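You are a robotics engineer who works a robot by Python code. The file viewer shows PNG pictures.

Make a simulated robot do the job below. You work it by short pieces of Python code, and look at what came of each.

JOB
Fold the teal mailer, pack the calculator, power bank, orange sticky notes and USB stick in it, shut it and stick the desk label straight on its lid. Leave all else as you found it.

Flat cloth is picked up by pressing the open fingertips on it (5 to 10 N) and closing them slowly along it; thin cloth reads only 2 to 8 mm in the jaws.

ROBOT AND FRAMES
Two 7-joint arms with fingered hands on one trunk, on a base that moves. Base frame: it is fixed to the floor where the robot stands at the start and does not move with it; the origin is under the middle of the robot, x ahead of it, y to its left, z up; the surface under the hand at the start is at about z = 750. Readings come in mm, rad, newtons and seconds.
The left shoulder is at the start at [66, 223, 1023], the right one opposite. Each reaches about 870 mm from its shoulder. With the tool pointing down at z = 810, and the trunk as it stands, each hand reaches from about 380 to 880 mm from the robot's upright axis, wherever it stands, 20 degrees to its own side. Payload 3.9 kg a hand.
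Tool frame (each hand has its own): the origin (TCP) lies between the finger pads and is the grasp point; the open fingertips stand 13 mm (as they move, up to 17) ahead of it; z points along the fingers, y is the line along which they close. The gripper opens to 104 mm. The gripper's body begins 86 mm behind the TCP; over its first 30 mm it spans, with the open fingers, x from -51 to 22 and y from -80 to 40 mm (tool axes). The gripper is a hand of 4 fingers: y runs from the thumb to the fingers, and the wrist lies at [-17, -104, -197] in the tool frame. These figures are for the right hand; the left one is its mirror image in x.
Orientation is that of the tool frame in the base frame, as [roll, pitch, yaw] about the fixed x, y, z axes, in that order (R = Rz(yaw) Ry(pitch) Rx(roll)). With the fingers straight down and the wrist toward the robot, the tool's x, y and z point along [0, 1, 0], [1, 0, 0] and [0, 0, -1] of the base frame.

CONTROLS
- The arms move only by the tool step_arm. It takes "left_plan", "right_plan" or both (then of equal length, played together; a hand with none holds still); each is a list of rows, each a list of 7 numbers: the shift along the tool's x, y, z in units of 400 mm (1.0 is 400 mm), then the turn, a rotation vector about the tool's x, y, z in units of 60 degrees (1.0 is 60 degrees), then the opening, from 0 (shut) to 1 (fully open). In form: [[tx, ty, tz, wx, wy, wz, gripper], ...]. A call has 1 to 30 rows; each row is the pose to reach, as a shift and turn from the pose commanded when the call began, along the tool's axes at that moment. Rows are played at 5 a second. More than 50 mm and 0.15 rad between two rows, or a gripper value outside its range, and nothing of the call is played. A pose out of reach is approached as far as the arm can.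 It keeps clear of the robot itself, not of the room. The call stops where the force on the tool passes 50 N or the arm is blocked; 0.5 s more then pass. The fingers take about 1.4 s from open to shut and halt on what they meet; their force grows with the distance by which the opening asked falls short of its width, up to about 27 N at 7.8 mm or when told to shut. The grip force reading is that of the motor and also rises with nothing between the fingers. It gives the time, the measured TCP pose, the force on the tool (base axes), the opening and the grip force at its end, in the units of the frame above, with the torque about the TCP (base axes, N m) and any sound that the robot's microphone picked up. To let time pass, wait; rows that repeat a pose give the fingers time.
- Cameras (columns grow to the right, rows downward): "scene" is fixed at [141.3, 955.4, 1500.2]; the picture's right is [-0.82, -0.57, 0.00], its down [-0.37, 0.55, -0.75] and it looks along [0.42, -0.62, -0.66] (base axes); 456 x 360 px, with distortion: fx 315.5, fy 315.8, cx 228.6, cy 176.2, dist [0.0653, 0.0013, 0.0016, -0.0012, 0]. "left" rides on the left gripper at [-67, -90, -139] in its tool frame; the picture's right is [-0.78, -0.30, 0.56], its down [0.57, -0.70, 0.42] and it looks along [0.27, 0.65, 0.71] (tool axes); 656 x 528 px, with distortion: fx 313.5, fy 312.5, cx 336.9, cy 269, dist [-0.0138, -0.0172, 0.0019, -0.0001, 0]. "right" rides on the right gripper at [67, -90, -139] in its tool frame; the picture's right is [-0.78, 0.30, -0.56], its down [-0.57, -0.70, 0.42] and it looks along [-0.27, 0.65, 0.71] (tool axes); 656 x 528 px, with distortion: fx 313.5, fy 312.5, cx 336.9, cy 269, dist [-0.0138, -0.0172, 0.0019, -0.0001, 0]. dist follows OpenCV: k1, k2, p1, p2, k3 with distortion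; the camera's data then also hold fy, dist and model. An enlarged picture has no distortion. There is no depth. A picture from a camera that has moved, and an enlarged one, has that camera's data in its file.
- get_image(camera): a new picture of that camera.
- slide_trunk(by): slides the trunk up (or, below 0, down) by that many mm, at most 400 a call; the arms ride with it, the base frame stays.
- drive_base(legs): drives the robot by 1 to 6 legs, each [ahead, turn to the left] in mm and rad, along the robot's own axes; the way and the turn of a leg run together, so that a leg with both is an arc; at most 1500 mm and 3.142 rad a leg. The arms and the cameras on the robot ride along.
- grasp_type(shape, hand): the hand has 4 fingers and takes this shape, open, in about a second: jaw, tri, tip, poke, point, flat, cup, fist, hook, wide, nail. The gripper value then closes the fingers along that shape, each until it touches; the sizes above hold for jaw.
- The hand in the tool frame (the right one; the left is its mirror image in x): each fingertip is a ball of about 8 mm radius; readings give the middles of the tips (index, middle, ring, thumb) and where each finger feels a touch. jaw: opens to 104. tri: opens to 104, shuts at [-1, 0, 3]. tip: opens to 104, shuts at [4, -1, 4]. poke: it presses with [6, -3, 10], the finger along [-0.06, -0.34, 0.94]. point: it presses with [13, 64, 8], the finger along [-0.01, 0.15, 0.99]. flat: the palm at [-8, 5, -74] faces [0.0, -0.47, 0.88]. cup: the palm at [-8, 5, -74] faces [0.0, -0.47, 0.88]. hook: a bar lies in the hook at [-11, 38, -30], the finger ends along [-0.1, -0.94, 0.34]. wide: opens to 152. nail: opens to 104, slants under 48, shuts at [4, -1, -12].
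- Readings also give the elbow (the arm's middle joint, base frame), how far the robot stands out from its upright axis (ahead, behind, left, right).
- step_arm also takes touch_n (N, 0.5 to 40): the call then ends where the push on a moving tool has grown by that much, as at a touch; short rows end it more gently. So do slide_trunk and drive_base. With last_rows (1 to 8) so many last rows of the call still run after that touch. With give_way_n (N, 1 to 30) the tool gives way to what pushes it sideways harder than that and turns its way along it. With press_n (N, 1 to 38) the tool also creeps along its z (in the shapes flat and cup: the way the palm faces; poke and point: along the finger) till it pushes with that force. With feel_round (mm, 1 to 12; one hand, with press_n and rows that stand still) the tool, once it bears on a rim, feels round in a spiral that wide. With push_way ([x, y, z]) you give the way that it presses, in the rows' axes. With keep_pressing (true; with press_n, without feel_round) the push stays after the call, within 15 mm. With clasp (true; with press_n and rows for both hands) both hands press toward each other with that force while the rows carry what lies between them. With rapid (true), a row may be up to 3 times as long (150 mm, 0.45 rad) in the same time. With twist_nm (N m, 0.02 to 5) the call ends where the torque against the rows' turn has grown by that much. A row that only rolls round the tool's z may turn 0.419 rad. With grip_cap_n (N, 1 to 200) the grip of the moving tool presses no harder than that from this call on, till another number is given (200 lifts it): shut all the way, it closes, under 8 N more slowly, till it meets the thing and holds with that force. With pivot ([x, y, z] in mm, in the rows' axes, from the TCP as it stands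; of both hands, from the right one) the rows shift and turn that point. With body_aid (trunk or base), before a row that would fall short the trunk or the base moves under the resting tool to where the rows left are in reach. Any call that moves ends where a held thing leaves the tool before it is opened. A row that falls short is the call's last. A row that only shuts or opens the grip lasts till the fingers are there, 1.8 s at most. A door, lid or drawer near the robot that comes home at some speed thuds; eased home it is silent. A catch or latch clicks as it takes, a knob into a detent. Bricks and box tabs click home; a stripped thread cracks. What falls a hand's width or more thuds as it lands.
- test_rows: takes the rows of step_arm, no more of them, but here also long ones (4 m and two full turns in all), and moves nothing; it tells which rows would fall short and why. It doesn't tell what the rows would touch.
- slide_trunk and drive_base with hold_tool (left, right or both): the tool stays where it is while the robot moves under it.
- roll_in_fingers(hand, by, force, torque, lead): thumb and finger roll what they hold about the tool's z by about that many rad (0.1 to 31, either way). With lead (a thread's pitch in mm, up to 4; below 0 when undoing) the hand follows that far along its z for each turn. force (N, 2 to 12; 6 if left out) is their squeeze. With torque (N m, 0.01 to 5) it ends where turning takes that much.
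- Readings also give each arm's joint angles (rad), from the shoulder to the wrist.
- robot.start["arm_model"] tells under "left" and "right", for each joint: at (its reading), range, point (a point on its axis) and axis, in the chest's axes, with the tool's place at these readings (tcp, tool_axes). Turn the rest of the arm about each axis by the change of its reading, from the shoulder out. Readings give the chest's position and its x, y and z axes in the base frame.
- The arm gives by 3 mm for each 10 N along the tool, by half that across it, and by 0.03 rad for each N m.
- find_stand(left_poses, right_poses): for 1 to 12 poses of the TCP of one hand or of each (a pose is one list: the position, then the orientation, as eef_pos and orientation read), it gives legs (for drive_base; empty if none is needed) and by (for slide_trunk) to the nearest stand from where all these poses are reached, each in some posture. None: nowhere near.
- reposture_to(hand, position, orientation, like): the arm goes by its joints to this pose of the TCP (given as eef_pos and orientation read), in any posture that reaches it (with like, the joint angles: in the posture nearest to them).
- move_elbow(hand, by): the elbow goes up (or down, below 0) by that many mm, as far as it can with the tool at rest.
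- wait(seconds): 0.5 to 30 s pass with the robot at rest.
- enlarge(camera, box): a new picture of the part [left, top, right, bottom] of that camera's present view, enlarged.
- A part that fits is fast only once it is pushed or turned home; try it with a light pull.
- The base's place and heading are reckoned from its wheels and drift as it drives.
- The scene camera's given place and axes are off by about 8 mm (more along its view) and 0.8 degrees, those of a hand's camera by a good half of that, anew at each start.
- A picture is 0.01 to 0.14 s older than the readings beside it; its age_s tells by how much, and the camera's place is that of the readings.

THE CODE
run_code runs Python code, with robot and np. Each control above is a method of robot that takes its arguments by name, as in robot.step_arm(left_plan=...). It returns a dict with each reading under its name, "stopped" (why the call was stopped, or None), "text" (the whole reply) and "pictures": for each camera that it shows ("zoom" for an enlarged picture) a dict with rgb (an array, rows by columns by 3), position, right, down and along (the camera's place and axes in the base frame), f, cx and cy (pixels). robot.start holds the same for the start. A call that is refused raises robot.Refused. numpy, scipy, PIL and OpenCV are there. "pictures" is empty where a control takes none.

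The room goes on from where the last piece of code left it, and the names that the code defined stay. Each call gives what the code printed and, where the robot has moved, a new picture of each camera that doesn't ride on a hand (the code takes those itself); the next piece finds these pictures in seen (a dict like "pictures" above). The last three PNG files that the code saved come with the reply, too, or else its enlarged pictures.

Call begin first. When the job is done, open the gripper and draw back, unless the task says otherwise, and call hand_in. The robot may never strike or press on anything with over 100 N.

Request:
begin()

```text
The code runs in /workdir/runs/start0.
t: 0.0
left_eef_pos: [360.1, 488.9, 969.4]
left_orientation: [3.14, 0.002, 1.57]
left_wrist_force: [-0.2, 0.1, -0.3]
left_ft_torque: [-0.04, 0.01, 0.0]
left_grip_width: 103.5
left_gripper_force: 0.1
left_shape: jaw
left_fingertips: [[-11.7, 59.0, 3.1], [11.0, 60.3, 4.4], [34.9, 59.6, 0.1], [-0.5, -59.4, 1.3]]
left_joint angles: [-0.197, 0.99, 1.004, 2.299, 1.374, -1.869, 0.192]
left_elbow: [38.9, 476.0, 882.2]
right_eef_pos: [505.6, 1.4, 944.3]
right_orientation: [3.141, 0.0, 1.572]
right_wrist_force: [-0.3, -0.8, 0.7]
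right_ft_torque: [-0.01, -0.02, -0.03]
right_grip_width: 103.6
right_gripper_force: 0.0
right_shape: jaw
right_fingertips: [[12.4, 59.7, 3.1], [-11.2, 59.1, 3.8], [-34.8, 58.8, -0.4], [0.3, -60.4, 1.0]]
right_joint angles: [1.525, 0.888, -0.993, 1.874, -1.979, 1.635, -1.897]
right_elbow: [345.0, -349.2, 1087.3]
trunk travel left (down, up): [-475.0, 465.0]
robot x, y, heading: [0.9, 1.4, 0.0]
stands out: [583.0, 235.0, 546.0, 416.0]
chest position: [-0.8, 0.2, 1021.6]
chest axes: [[1.0, 0.0, -0.0001], [0.0, 1.0, -0.0001], [0.0001, 0.0001, 1.0]]
at 0 s; pictures: scene
```

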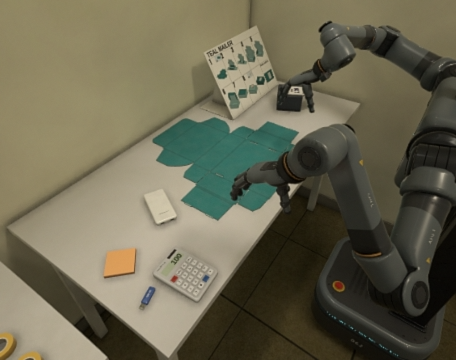

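```python
from PIL import Image
import json
print(robot.start.keys())
print(robot.start["arm_model"])
def save(p,name,scale=1):
    im=Image.fromarray(p['rgb'].astype(np.uint8))
    if scale!=1: im=im.resize((int(im.width*scale),int(im.height*scale)),Image.LANCZOS)
    im.save(name)
r=robot.enlarge(camera='scene',box=[195,15,295,125]); save(r['pictures']['zoom'],'a.png')
print({k:v for k,v in r['pictures']['zoom'].items() if k!='rgb'}, r['pictures']['zoom']['rgb'].shape)
r=robot.get_image(camera='left'); save(r['pictures']['left'],'b.png')
r=robot.get_image(camera='right'); save(r['pictures']['right'],'c.png')
print({k:v for k,v in r['pictures']['right'].items() if k!='rgb'})
```

```text
dict_keys(['stopped', 'text', 't', 'left_eef_pos', 'left_orientation', 'left_wrist_force', 'left_ft_torque', 'left_grip_width', 'left_gripper_force', 'left_shape', 'left_fingertips', 'left_joint angles', 'left_elbow', 'right_eef_pos', 'right_orientation', 'right_wrist_force', 'right_ft_torque', 'right_grip_width', 'right_gripper_force', 'right_shape', 'right_fingertips', 'right_joint angles', 'right_elbow', 'trunk travel left (down, up)', 'robot x, y, heading', 'stands out', 'chest position', 'chest axes', 'pictures', 'arm_model'])
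{'left': {'at': [-0.1974, 0.99047, 1.00304, 2.2979, 1.37357, -1.86855, 0.19199], 'range': [[-1.15192, 2.96706], [-0.40143, 2.56563], [-2.56563, 2.56563], [0.03491, 2.51327], [-2.86234, 2.86234], [-2.00713, 2.00713], [-3.00197, 3.00197]], 'point': [[69.9, 153.4, 0.1], [65.8, 222.8, 0.5], [52.7, 295.0, -45.8], [41.0, 478.1, -136.2], [112.6, 486.6, -49.2], [254.8, 504.9, 143.1], [287.9, 504.8, 99.1]], 'axis': [[0.0, -0.9553, -0.2956], [0.9806, 0.058, -0.1873], [0.1512, -0.8319, 0.5339], [0.7597, -0.2479, -0.6012], [-0.573, 0.1821, -0.7991], [-0.1527, -0.9817, -0.1142], [-0.6017, 0.0007, 0.7987]], 'slides': [False, False, False, False, False, False, False], 'tcp': [359.2, 487.9, -53.5], 'tool_axes': [[0.0003, 1.0, -0.0007], [1.0, -0.0003, -0.0002], [-0.0002, -0.0007, -1.0]]}, 'right': {'at': [1.52612, 0.8875, -0.99257, 1.87518, -1.9799, 1.6352, -1.897], 'range': [[-1.15192, 2.96706], [-0.40143, 2.56563], [-2.56563, 2.56563], [0.03491, 2.51327], [-2.86234, 2.86234], [-2.00713, 2.00713], [-3.00197, 3.00197]], 'point': [[69.9, -153.7, 0.1], [90.4, -217.4, 18.8], [162.5, -264.3, 29.9], [345.4, -349.2, 64.8], [397.0, -254.2, 97.7], [400.6, -15.4, 119.1], [433.7, -15.4, 75.2]], 'axis': [[0.0, -0.9554, 0.2954], [-0.0445, -0.2951, -0.9544], [0.8314, -0.5406, 0.1284], [-0.2655, -0.1835, 0.9465], [0.2165, 0.9453, 0.244], [-0.7564, 0.3204, -0.5703], [0.602, 0.0001, -0.7985]], 'slides': [False, False, False, False, False, False, False], 'tcp': [505.0, 1.4, -77.4], 'tool_axes': [[-0.0002, 1.0, 0.0], [1.0, 0.0002, 0.0002], [0.0002, 0.0, -1.0]]}}
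{'position': array([ 141.3,  955.4, 1500.2]), 'right': array([-0.8248, -0.5654,  0.    ]), 'down': array([-0.3744,  0.5463, -0.7493]), 'along': array([ 0.4236, -0.618 , -0.6623]), 'f': 1052.4, 'cx': 173.5, 'cy': 529.6, 'age_s': 0.103} (360, 456, 3)
{'position': array([ 415.6,   68.6, 1084.5]), 'right': array([ 0.2956, -0.7756,  0.5578]), 'down': array([-0.7008, -0.5729, -0.4252]), 'along': array([ 0.6493, -0.2652, -0.7128]), 'f': 313.5, 'cx': 336.9, 'cy': 269.0, 'fy': 312.5, 'dist': array([-0.0138, -0.0172,  0.0019, -0.0001,  0.    ]), 'model': 'radial', 'age_s': 0.104}
at 0 s; pictures: a.png, b.png, c.png
```

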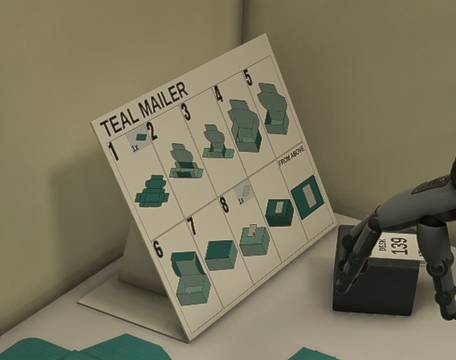

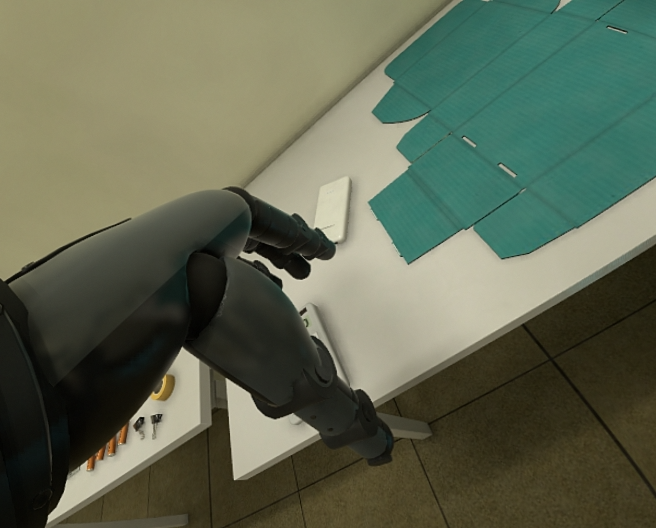

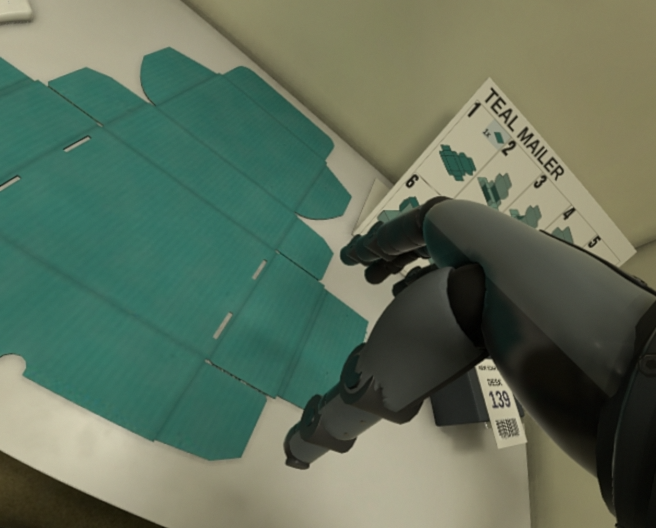

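```python
r=robot.enlarge(camera='scene',box=[215,35,280,90]); save(r['pictures']['zoom'],'a.png',2)
r=robot.enlarge(camera='scene',box=[220,65,285,120]); save(r['pictures']['zoom'],'b.png',2)
r=robot.enlarge(camera='scene',box=[140,105,310,230]); save(r['pictures']['zoom'],'c.png',2)
```

```text
at 0 s; pictures: a.png, b.png, c.png
```

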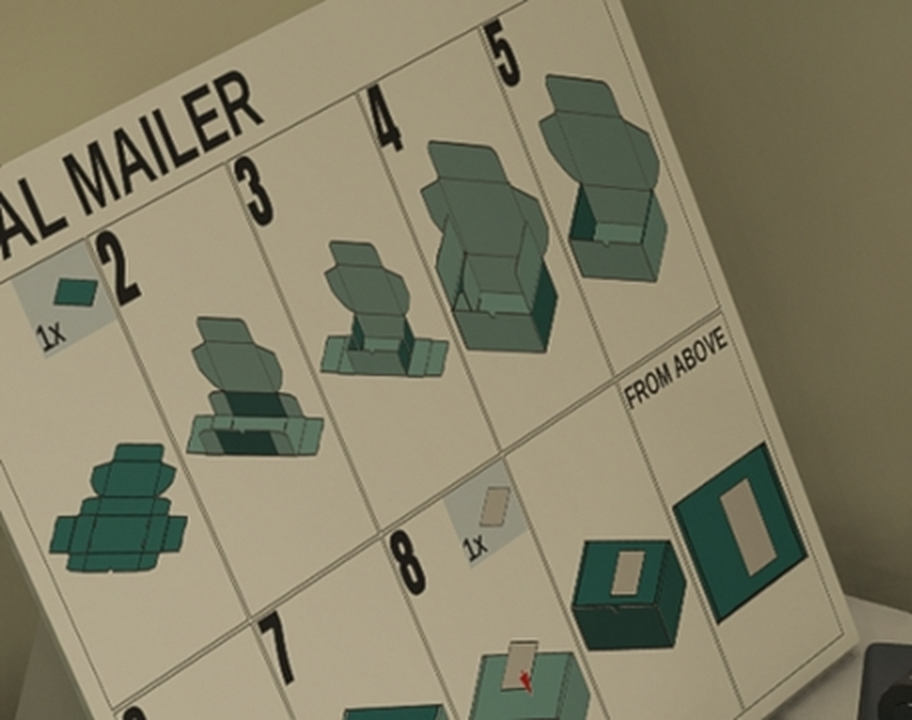

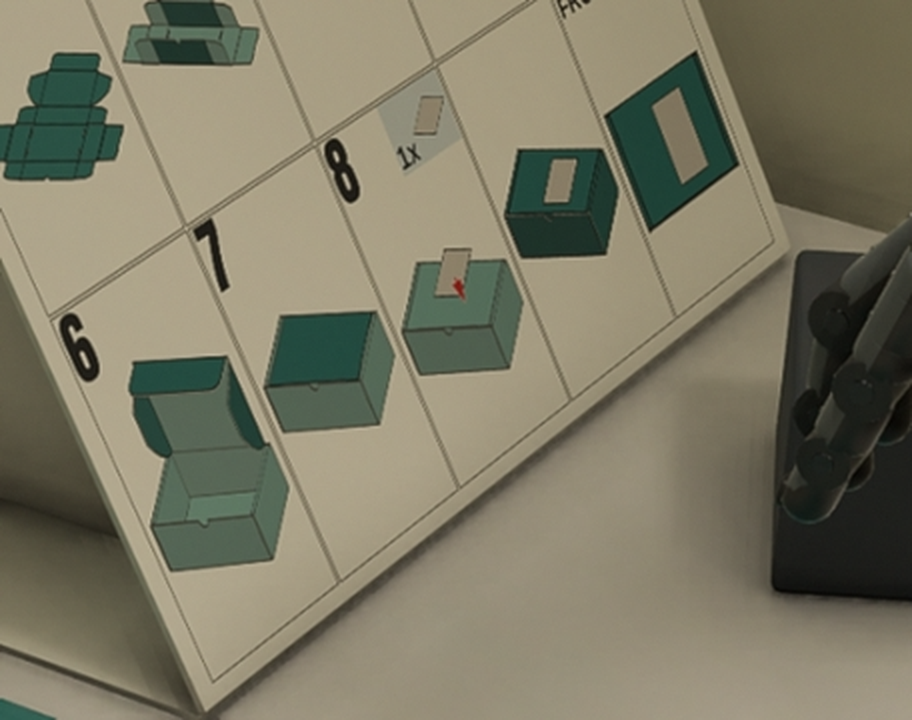

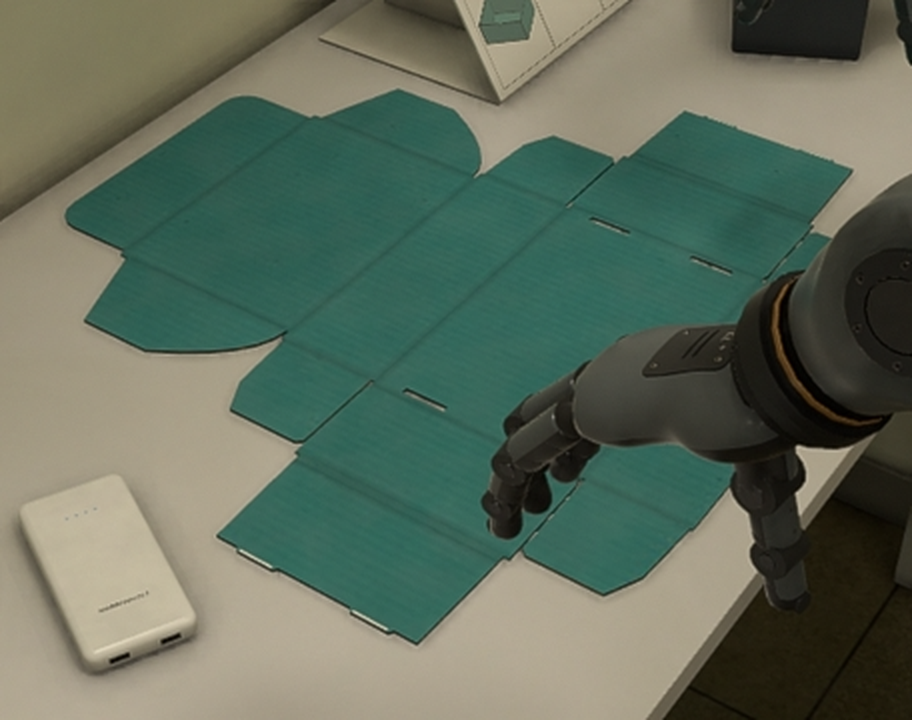

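```python
import cv2
from scipy.spatial.transform import Rotation as Rot, Slerp
from PIL import ImageDraw
np.set_printoptions(precision=1,suppress=True,linewidth=150)
def cam_axes(p):
    return np.array([p['right'],p['down'],p['along']],float)
def Kd(p):
    K=np.array([[p['f'],0,p['cx']],[0,p.get('fy',p['f']),p['cy']],[0,0,1.]])
    d=np.array(p.get('dist',np.zeros(5)),float)
    return K,d
def proj(p,X):
    X=np.atleast_2d(np.array(X,float))
    c=(X-np.array(p['position']))@cam_axes(p).T
    K,d=Kd(p)
    z=np.maximum(c[:,2],1e-3)
    x=c[:,0]/z;y=c[:,1]/z
    r2=x*x+y*y
    r2c=np.minimum(r2,2.5)
    f=1+d[0]*r2c+d[1]*r2c**2
    xd=x*f+2*d[2]*x*y+d[3]*(r2+2*x*x); yd=y*f+d[2]*(r2+2*y*y)+2*d[3]*x*y
    uv=np.stack([K[0,0]*xd+K[0,2],K[1,1]*yd+K[1,2]],1)
    uv[(c[:,2]<1)|(r2>2.6)]=-1e4
    return uv
def ray(p,uv):
    K,d=Kd(p)
    n=cv2.undistortPoints(np.array(uv,float).reshape(-1,1,2),K,d).reshape(-1,2)
    v=np.c_[n,np.ones(len(n))]@cam_axes(p)
    return v/np.linalg.norm(v,axis=1,keepdims=True)
def unp(p,uv,z=750):
    v=ray(p,uv);o=np.array(p['position'])
    return o+v*((z-o[2])/v[:,2:3])
def tri(obs):
    A=np.zeros((3,3));b=np.zeros(3)
    for p,uv in obs:
        v=ray(p,[uv])[0];M=np.eye(3)-np.outer(v,v);A+=M;b+=M@np.array(p['position'])
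    X=np.linalg.solve(A,b)
    return X,[float(np.linalg.norm(np.cross(X-np.array(p['position']),ray(p,[uv])[0]))) for p,uv in obs]
def ortho(p,x0,x1,y0,y1,z=750,s=1.5,grid=50,name=None):
    # image: up = +x, left = +y
    H=int((x1-x0)*s);W=int((y1-y0)*s)
    xs=x1-(np.arange(H)+.5)/s; ys=y1-(np.arange(W)+.5)/s
    X,Y=np.meshgrid(xs,ys,indexing='ij')
    uv=proj(p,np.c_[X.ravel(),Y.ravel(),np.full(X.size,z)]).astype(np.float32)
    im=cv2.remap(p['rgb'].astype(np.uint8),uv[:,0].reshape(H,W),uv[:,1].reshape(H,W),cv2.INTER_CUBIC)
    I=Image.fromarray(im)
    if grid:
        D=ImageDraw.Draw(I,'RGBA')
        for x in np.arange(np.ceil(x0/grid)*grid,x1,grid):
            D.line([(0,(x1-x)*s),(W,(x1-x)*s)],fill=(255,255,0,70));D.text((2,(x1-x)*s-11),str(int(x)),fill=(255,0,0,255))
        for y in np.arange(np.ceil(y0/grid)*grid,y1,grid):
            D.line([((y1-y)*s,0),((y1-y)*s,H)],fill=(255,255,0,70));D.text(((y1-y)*s+2,2),str(int(y)),fill=(255,0,0,255))
    if name:I.save(name)
    return I
def pic(c): return robot.get_image(camera=c)['pictures'][c]
S0=pic('scene');L0=pic('left');R0=pic('right')
ortho(S0,250,1000,-500,850,s=0.9,name='a.png')
ortho(L0,300,950,-100,650,s=1.3,name='b.png')
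ortho(R0,300,950,-400,400,s=1.3,name='c.png')
```

```text
at 0 s; pictures: a.png, b.png, c.png
```

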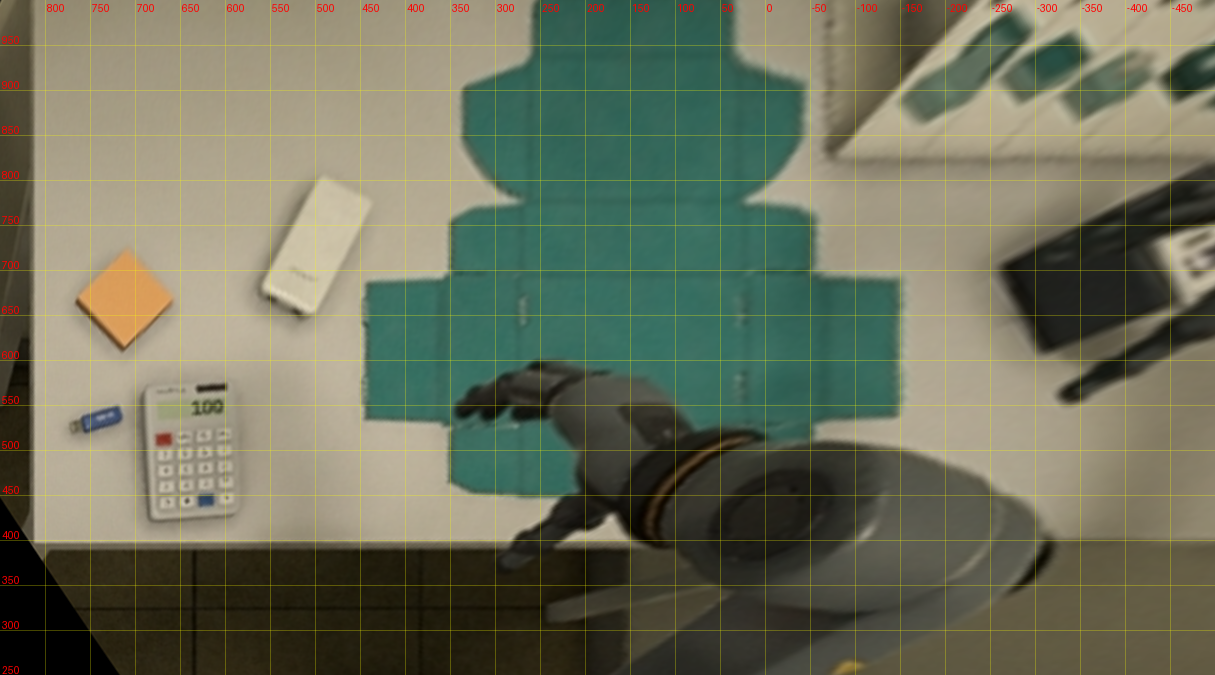

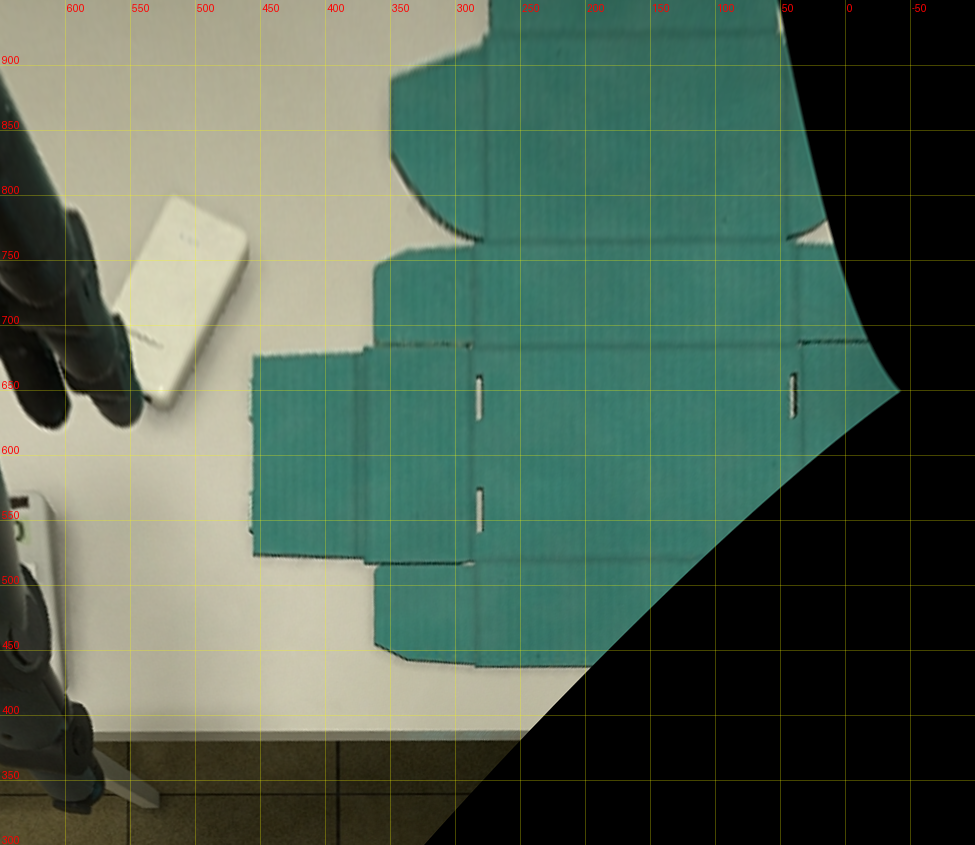

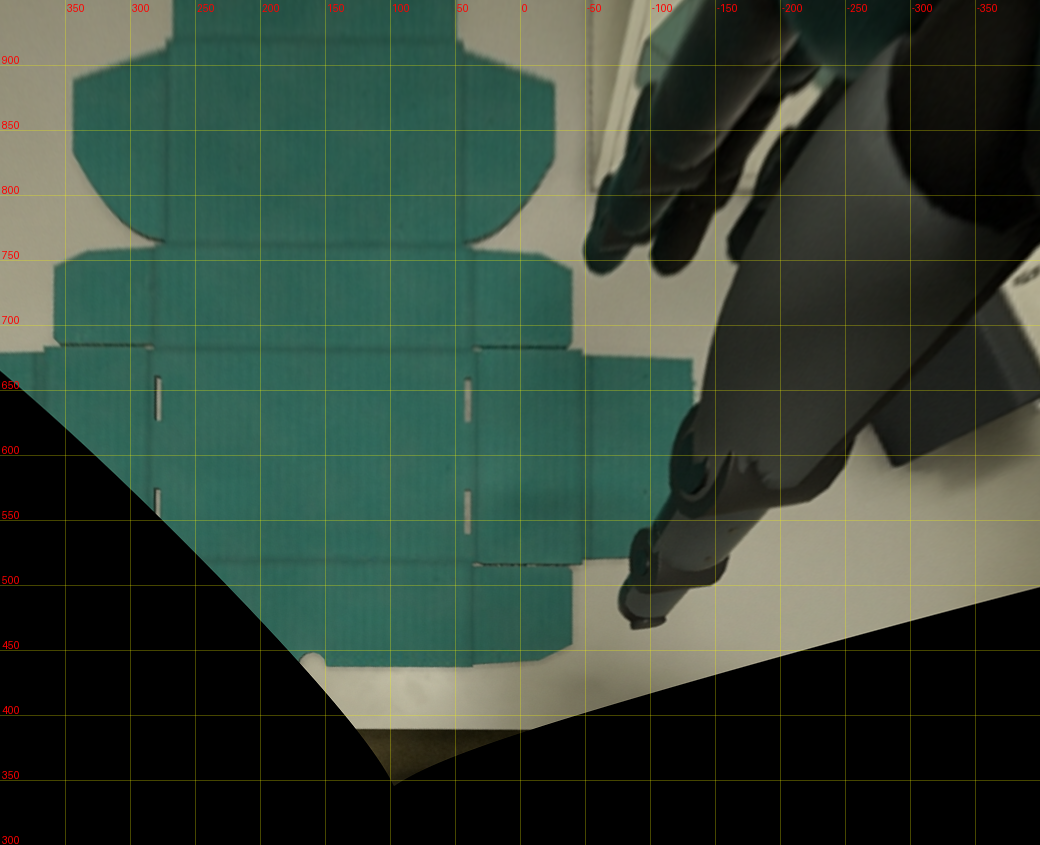

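```python
r=robot.get_image(camera='right'); print(r.keys()); print(r['text'])
print([m for m in dir(robot) if not m.startswith('_')])
r=robot.enlarge(camera='right',box=[420,330,560,460]); save(r['pictures']['zoom'],'a.png',1.3)
r=robot.enlarge(camera='right',box=[400,80,620,260]); save(r['pictures']['zoom'],'b.png',1.3)
r=robot.enlarge(camera='left',box=[350,120,550,280]); save(r['pictures']['zoom'],'c.png',1.3)
```

```text
dict_keys(['stopped', 'text', 'taken', 'pictures'])
taken
['Refused', 'start']
at 0 s; pictures: a.png, b.png, c.png
```

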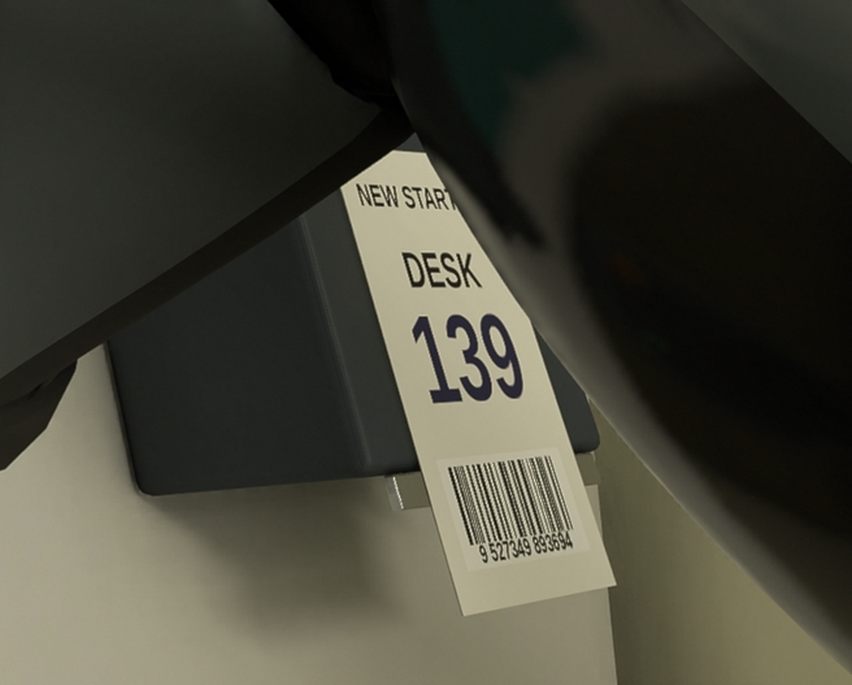

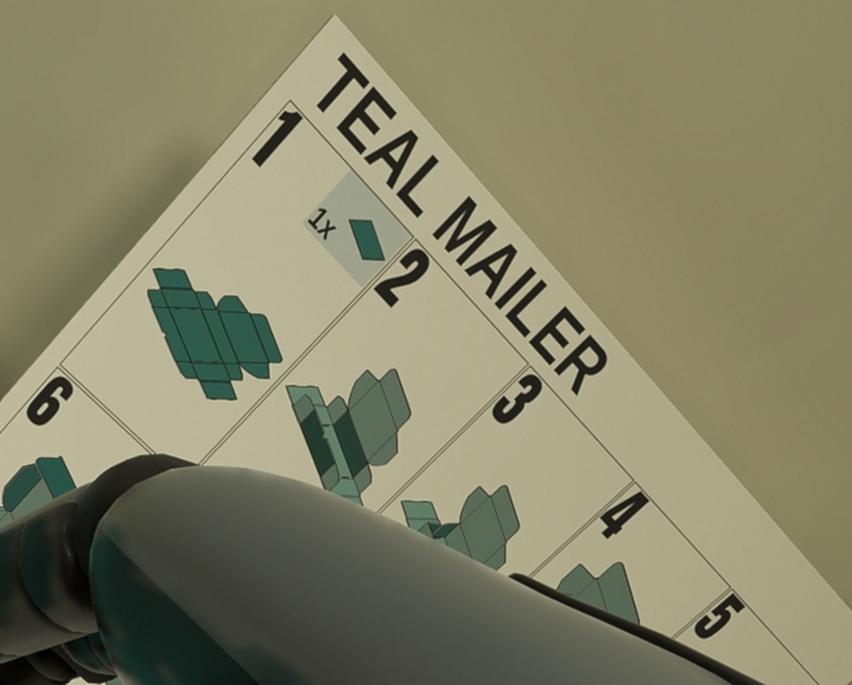

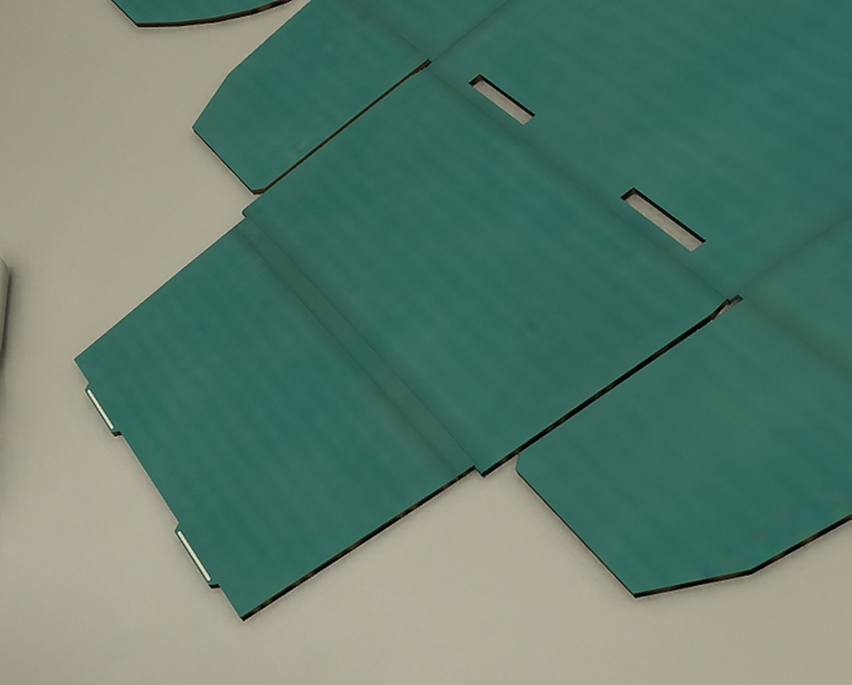

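```python
ST=dict(robot.start)
GR={'left':1.0,'right':1.0}
def upd(r):
    for k,v in r.items():
        if k not in('pictures','text'): ST[k]=v
    return r
def pose(h):
    return np.array(ST[h+'_eef_pos'],float),Rot.from_euler('xyz',ST[h+'_orientation']).as_matrix()
def tips(h):
    p,R=pose(h);return p+np.array(ST[h+'_fingertips'])@R.T
R_DOWN=np.array([[0,1,0],[1,0,0],[0,0,-1.]]).T
def rx(d):return Rot.from_euler('x',d,degrees=True).as_matrix()
def ry(d):return Rot.from_euler('y',d,degrees=True).as_matrix()
def rz(d):return Rot.from_euler('z',d,degrees=True).as_matrix()
def rpy(R):return [float(a) for a in Rot.from_matrix(R).as_euler('xyz')]
def interp(h,wps,mm=35,rad=0.12):
    # wps: list of (pos,R,grip) ; None keeps. returns list of (pos,R,g)
    p,R=pose(h);g=GR[h];out=[]
    for w in wps:
        w=list(w)+[None]*(3-len(w))
        p1=p if w[0] is None else np.array(w[0],float);R1=R if w[1] is None else w[1];g1=g if w[2] is None else w[2]
        rv=Rot.from_matrix(R.T@R1).as_rotvec()
        n=max(1,int(np.ceil(max(np.linalg.norm(p1-p)/mm,np.linalg.norm(rv)/rad))))
        for i in range(1,n+1):
            t=i/n;out.append((p+(p1-p)*t,R@Rot.from_rotvec(rv*t).as_matrix(),g+(g1-g)*t))
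        p,R,g=p1,R1,g1
    return out
def rows_of(h,seq):
    p0,R0=pose(h);rows=[]
    for p,R,g in seq:
        rows.append([float(a) for a in np.r_[R0.T@(p-p0)/400,Rot.from_matrix(R0.T@R).as_rotvec()/(np.pi/3),np.clip(g,0,1)]])
    return rows
def brief(hs=('left','right')):
    for h in hs:
        p,R=pose(h)
        print(h,'p',p,'rpy',np.round(np.degrees(ST[h+'_orientation']),1),'F',np.array(ST[h+'_wrist_force']),'w',ST[h+'_grip_width'],'gf',ST[h+'_gripper_force'])
def extra(r):
    known=('t:','left_','right_','trunk travel','robot x','stands out','chest ')
    ls=[l for l in r['text'].split('\n') if l.strip() and (not l.startswith(known) or 'touch' in l or 'feel' in l)]
    return ' | '.join(ls)
def play(L=None,R=None,quiet=False,**kw):
    seqs={h:s for h,s in(('left',L),('right',R)) if s}
    n=max(len(s) for s in seqs.values())
    for h in seqs:
        s=seqs[h]
        if len(s)<n: seqs[h]=s+[s[-1]]*(n-len(s))
    i=0
    while i<n:
        j=min(n,i+30)
        # keep total turn within a call moderate
        a={h+'_plan':rows_of(h,s[i:j]) for h,s in seqs.items()}
        r=upd(robot.step_arm(**a,**kw))
        for h,s in seqs.items():GR[h]=float(np.clip(s[j-1][2],0,1))
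        if r['stopped']:break
        i=j
    if not quiet:
        print('t',ST['t'],'stopped:',r['stopped'],'|',extra(r));brief(list(seqs))
    return r
def go(h,wps,mm=35,rad=0.12,**kw):
    s=interp(h,wps,mm,rad)
    return play(**{('L' if h=='left' else 'R'):s},**kw)
def test(h,wps,mm=60,rad=0.3):
    s=interp(h,wps,mm,rad)
    if len(s)>30: s=[s[int(i)] for i in np.linspace(0,len(s)-1,30)]
    r=robot.test_rows(**{h+'_plan':rows_of(h,s)});print(r['text']);return r
CAM={'left':(np.array([-67,-90,-139.]),np.array([[-0.78,-0.30,0.56],[0.57,-0.70,0.42],[0.27,0.65,0.71]])),
     'right':(np.array([67,-90,-139.]),np.array([[-0.78,0.30,-0.56],[-0.57,-0.70,0.42],[-0.27,0.65,0.71]]))}
test('right',[([520,-190,1020],rz(-15)@R_DOWN)])
```

```text
every row is in reach
right fingertips at the last pose, as now bent (base frame): [[579.0, -194.0, 1017.0], [574.0, -216.0, 1016.0], [567.0, -239.0, 1020.0], [461.0, -174.0, 1019.0]]
at 0 s; pictures: scene
```

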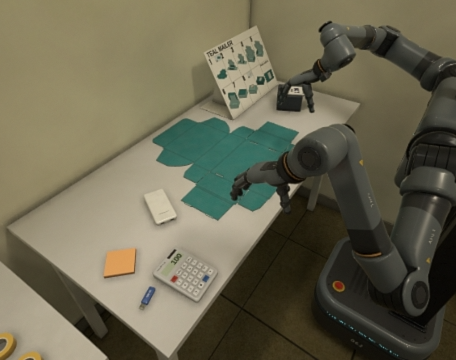

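```python
r=go('right',[([520,-290,1010],rz(-15)@R_DOWN)])
R1=pic('right');save(R1,'a.png',1.5)
```

```text
t 2.3 stopped: None | right joints allow a turn about the tool's z of: [2.269, -0.524]
right p [ 519.8 -287.2 1008.6] rpy [179.9   0.1  75.2] F [-0.4  0.5 -0.9] w 103.8 gf 0.1
at 2 s; pictures: scene, a.png
```

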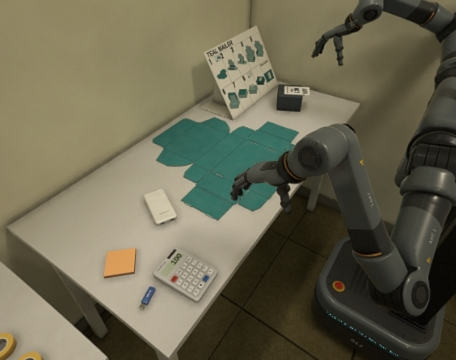

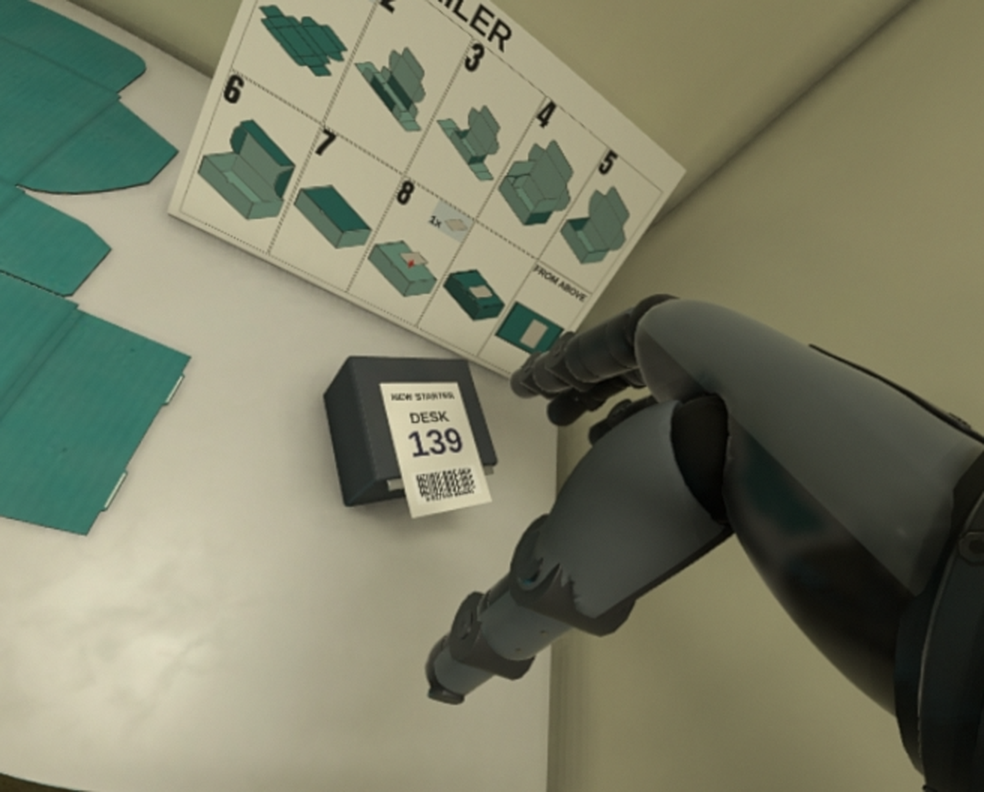

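```python
def zoom(c,box,name=None,scale=1,rot=0):
    p=robot.enlarge(camera=c,box=[int(b) for b in box])['pictures']['zoom']
    if name:
        im=Image.fromarray(p['rgb'].astype(np.uint8))
        if scale!=1: im=im.resize((int(im.width*scale),int(im.height*scale)),Image.LANCZOS)
        if rot: im=im.rotate(rot,expand=True,resample=Image.BICUBIC)
        im.save(name)
    return p
zoom('right',[225,20,345,130],'a.png',1.4,32)
zoom('right',[315,80,435,185],'b.png',1.4,32)
zoom('right',[280,160,390,250],'c.png',1.4,32)
print(ST['right_elbow'])
print(unp(R1,[[366,500],[372,300]]))
```

```text
[157.3, -488.5, 1118.0]
[[ 431.8 -519.5  750. ]
 [ 732.8 -519.   750. ]]
at 2 s; pictures: a.png, b.png, c.png
```

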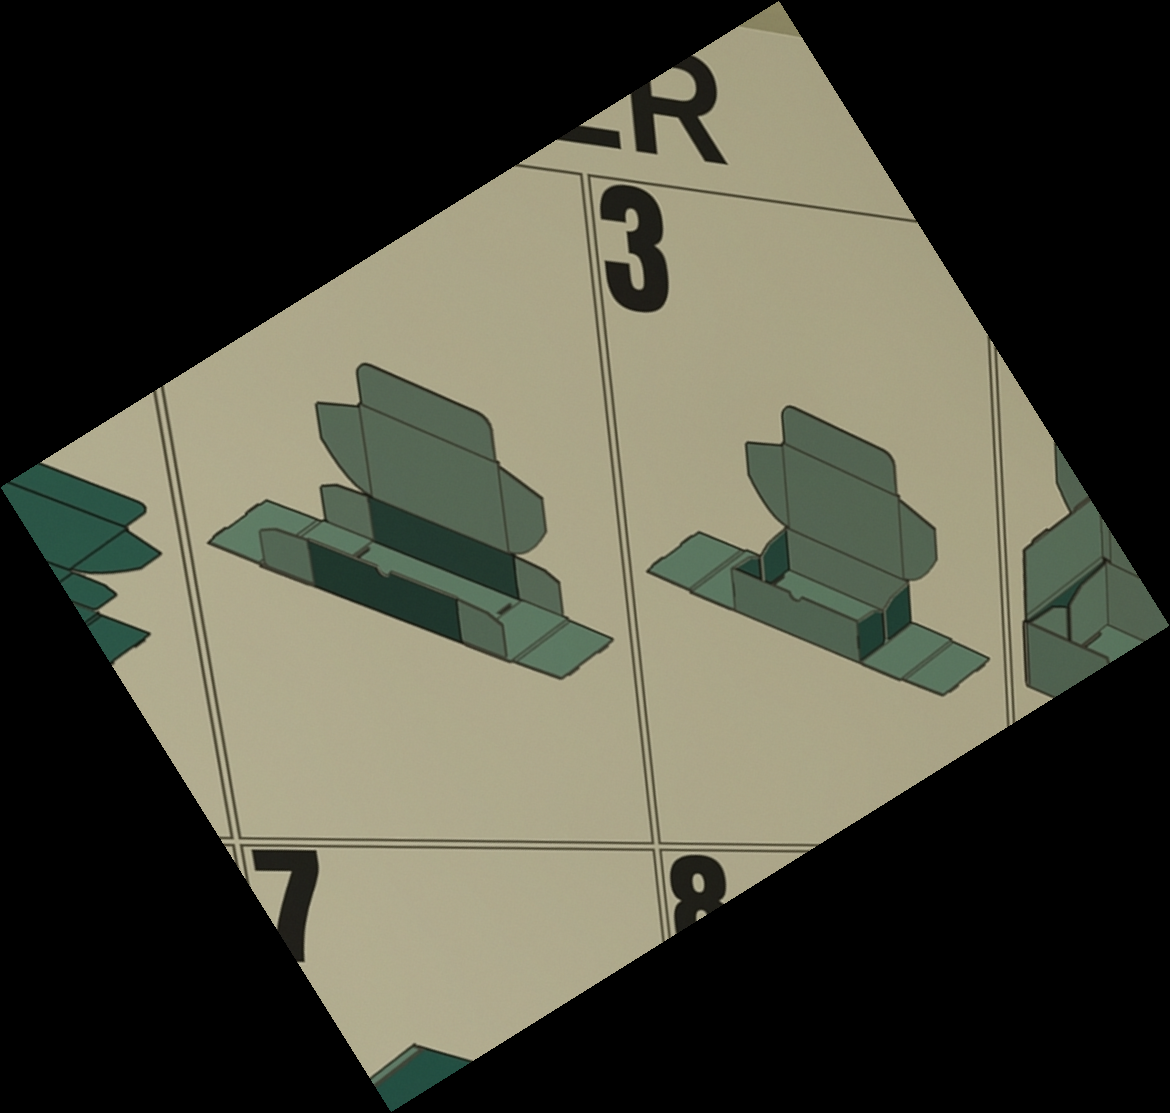

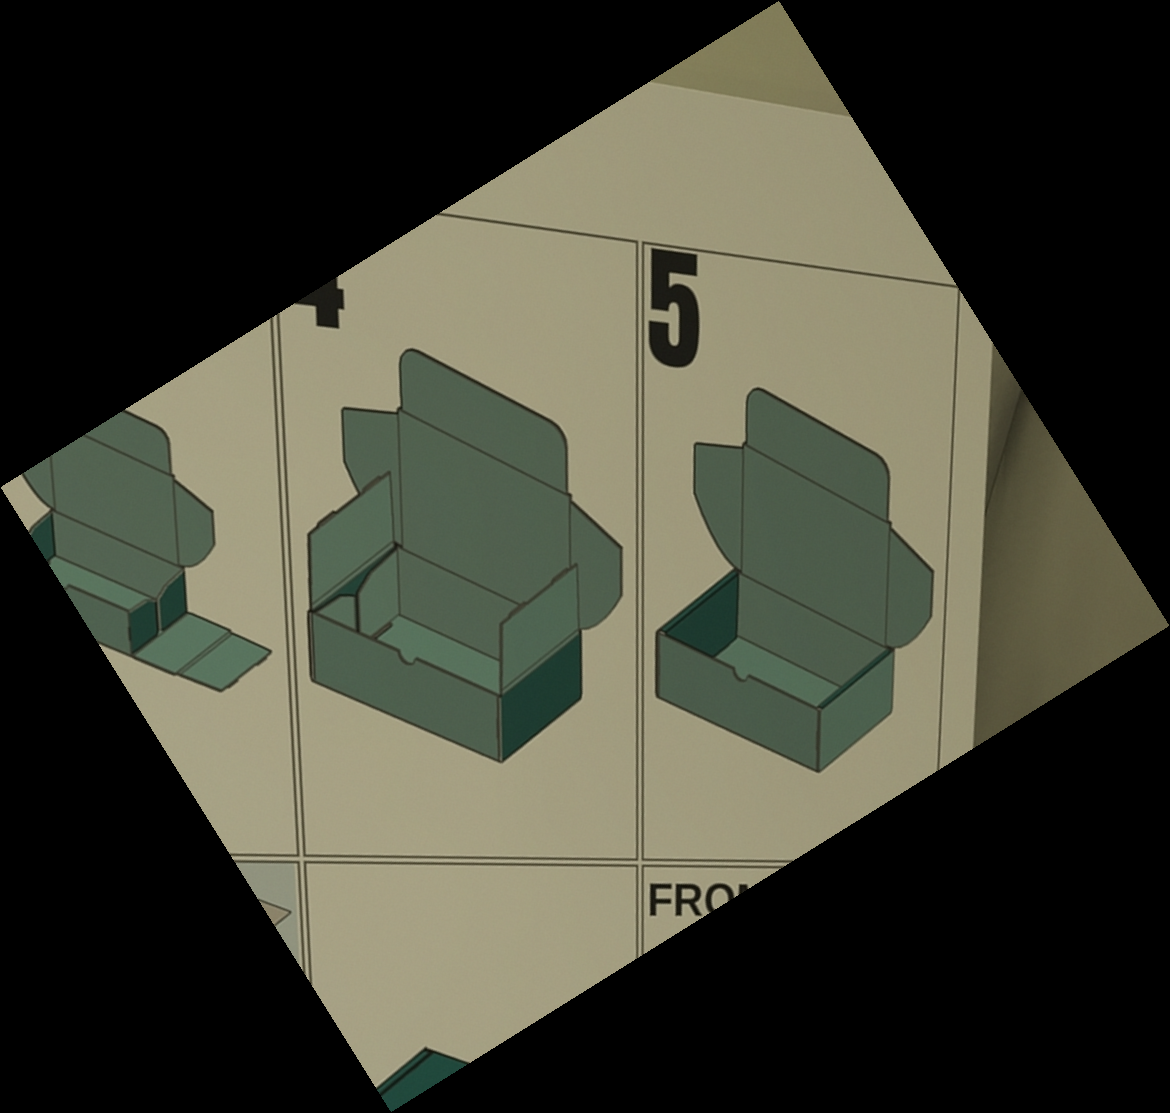

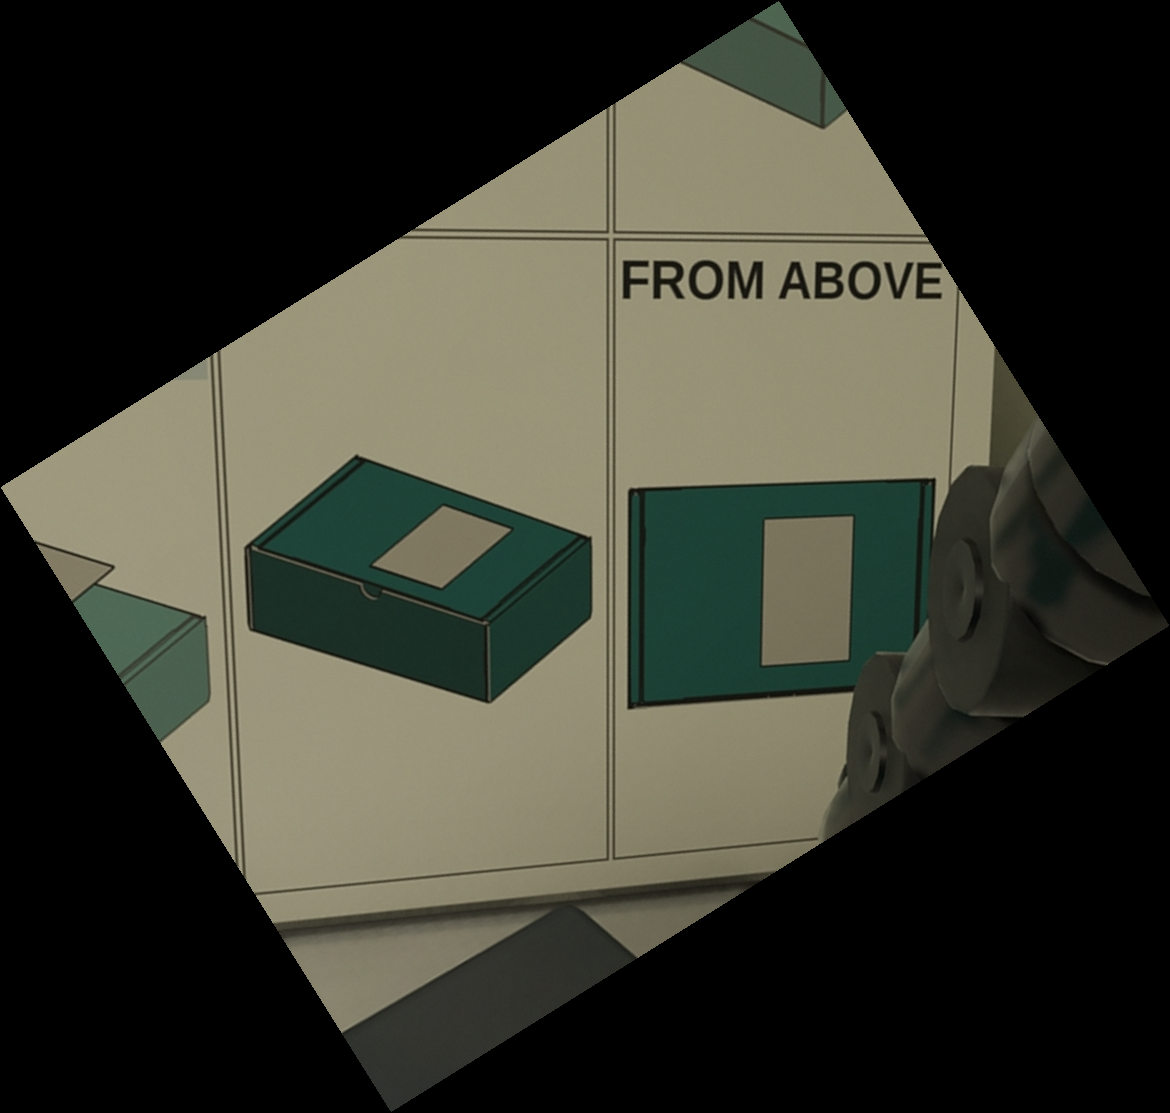

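```python
zoom('right',[120,65,260,185],'a.png',1.4,28)
zoom('right',[200,225,350,355],'b.png',1.4)
zoom('right',[0,190,150,370],'c.png',1.4)
```

```text
at 2 s; pictures: a.png, b.png, c.png
```

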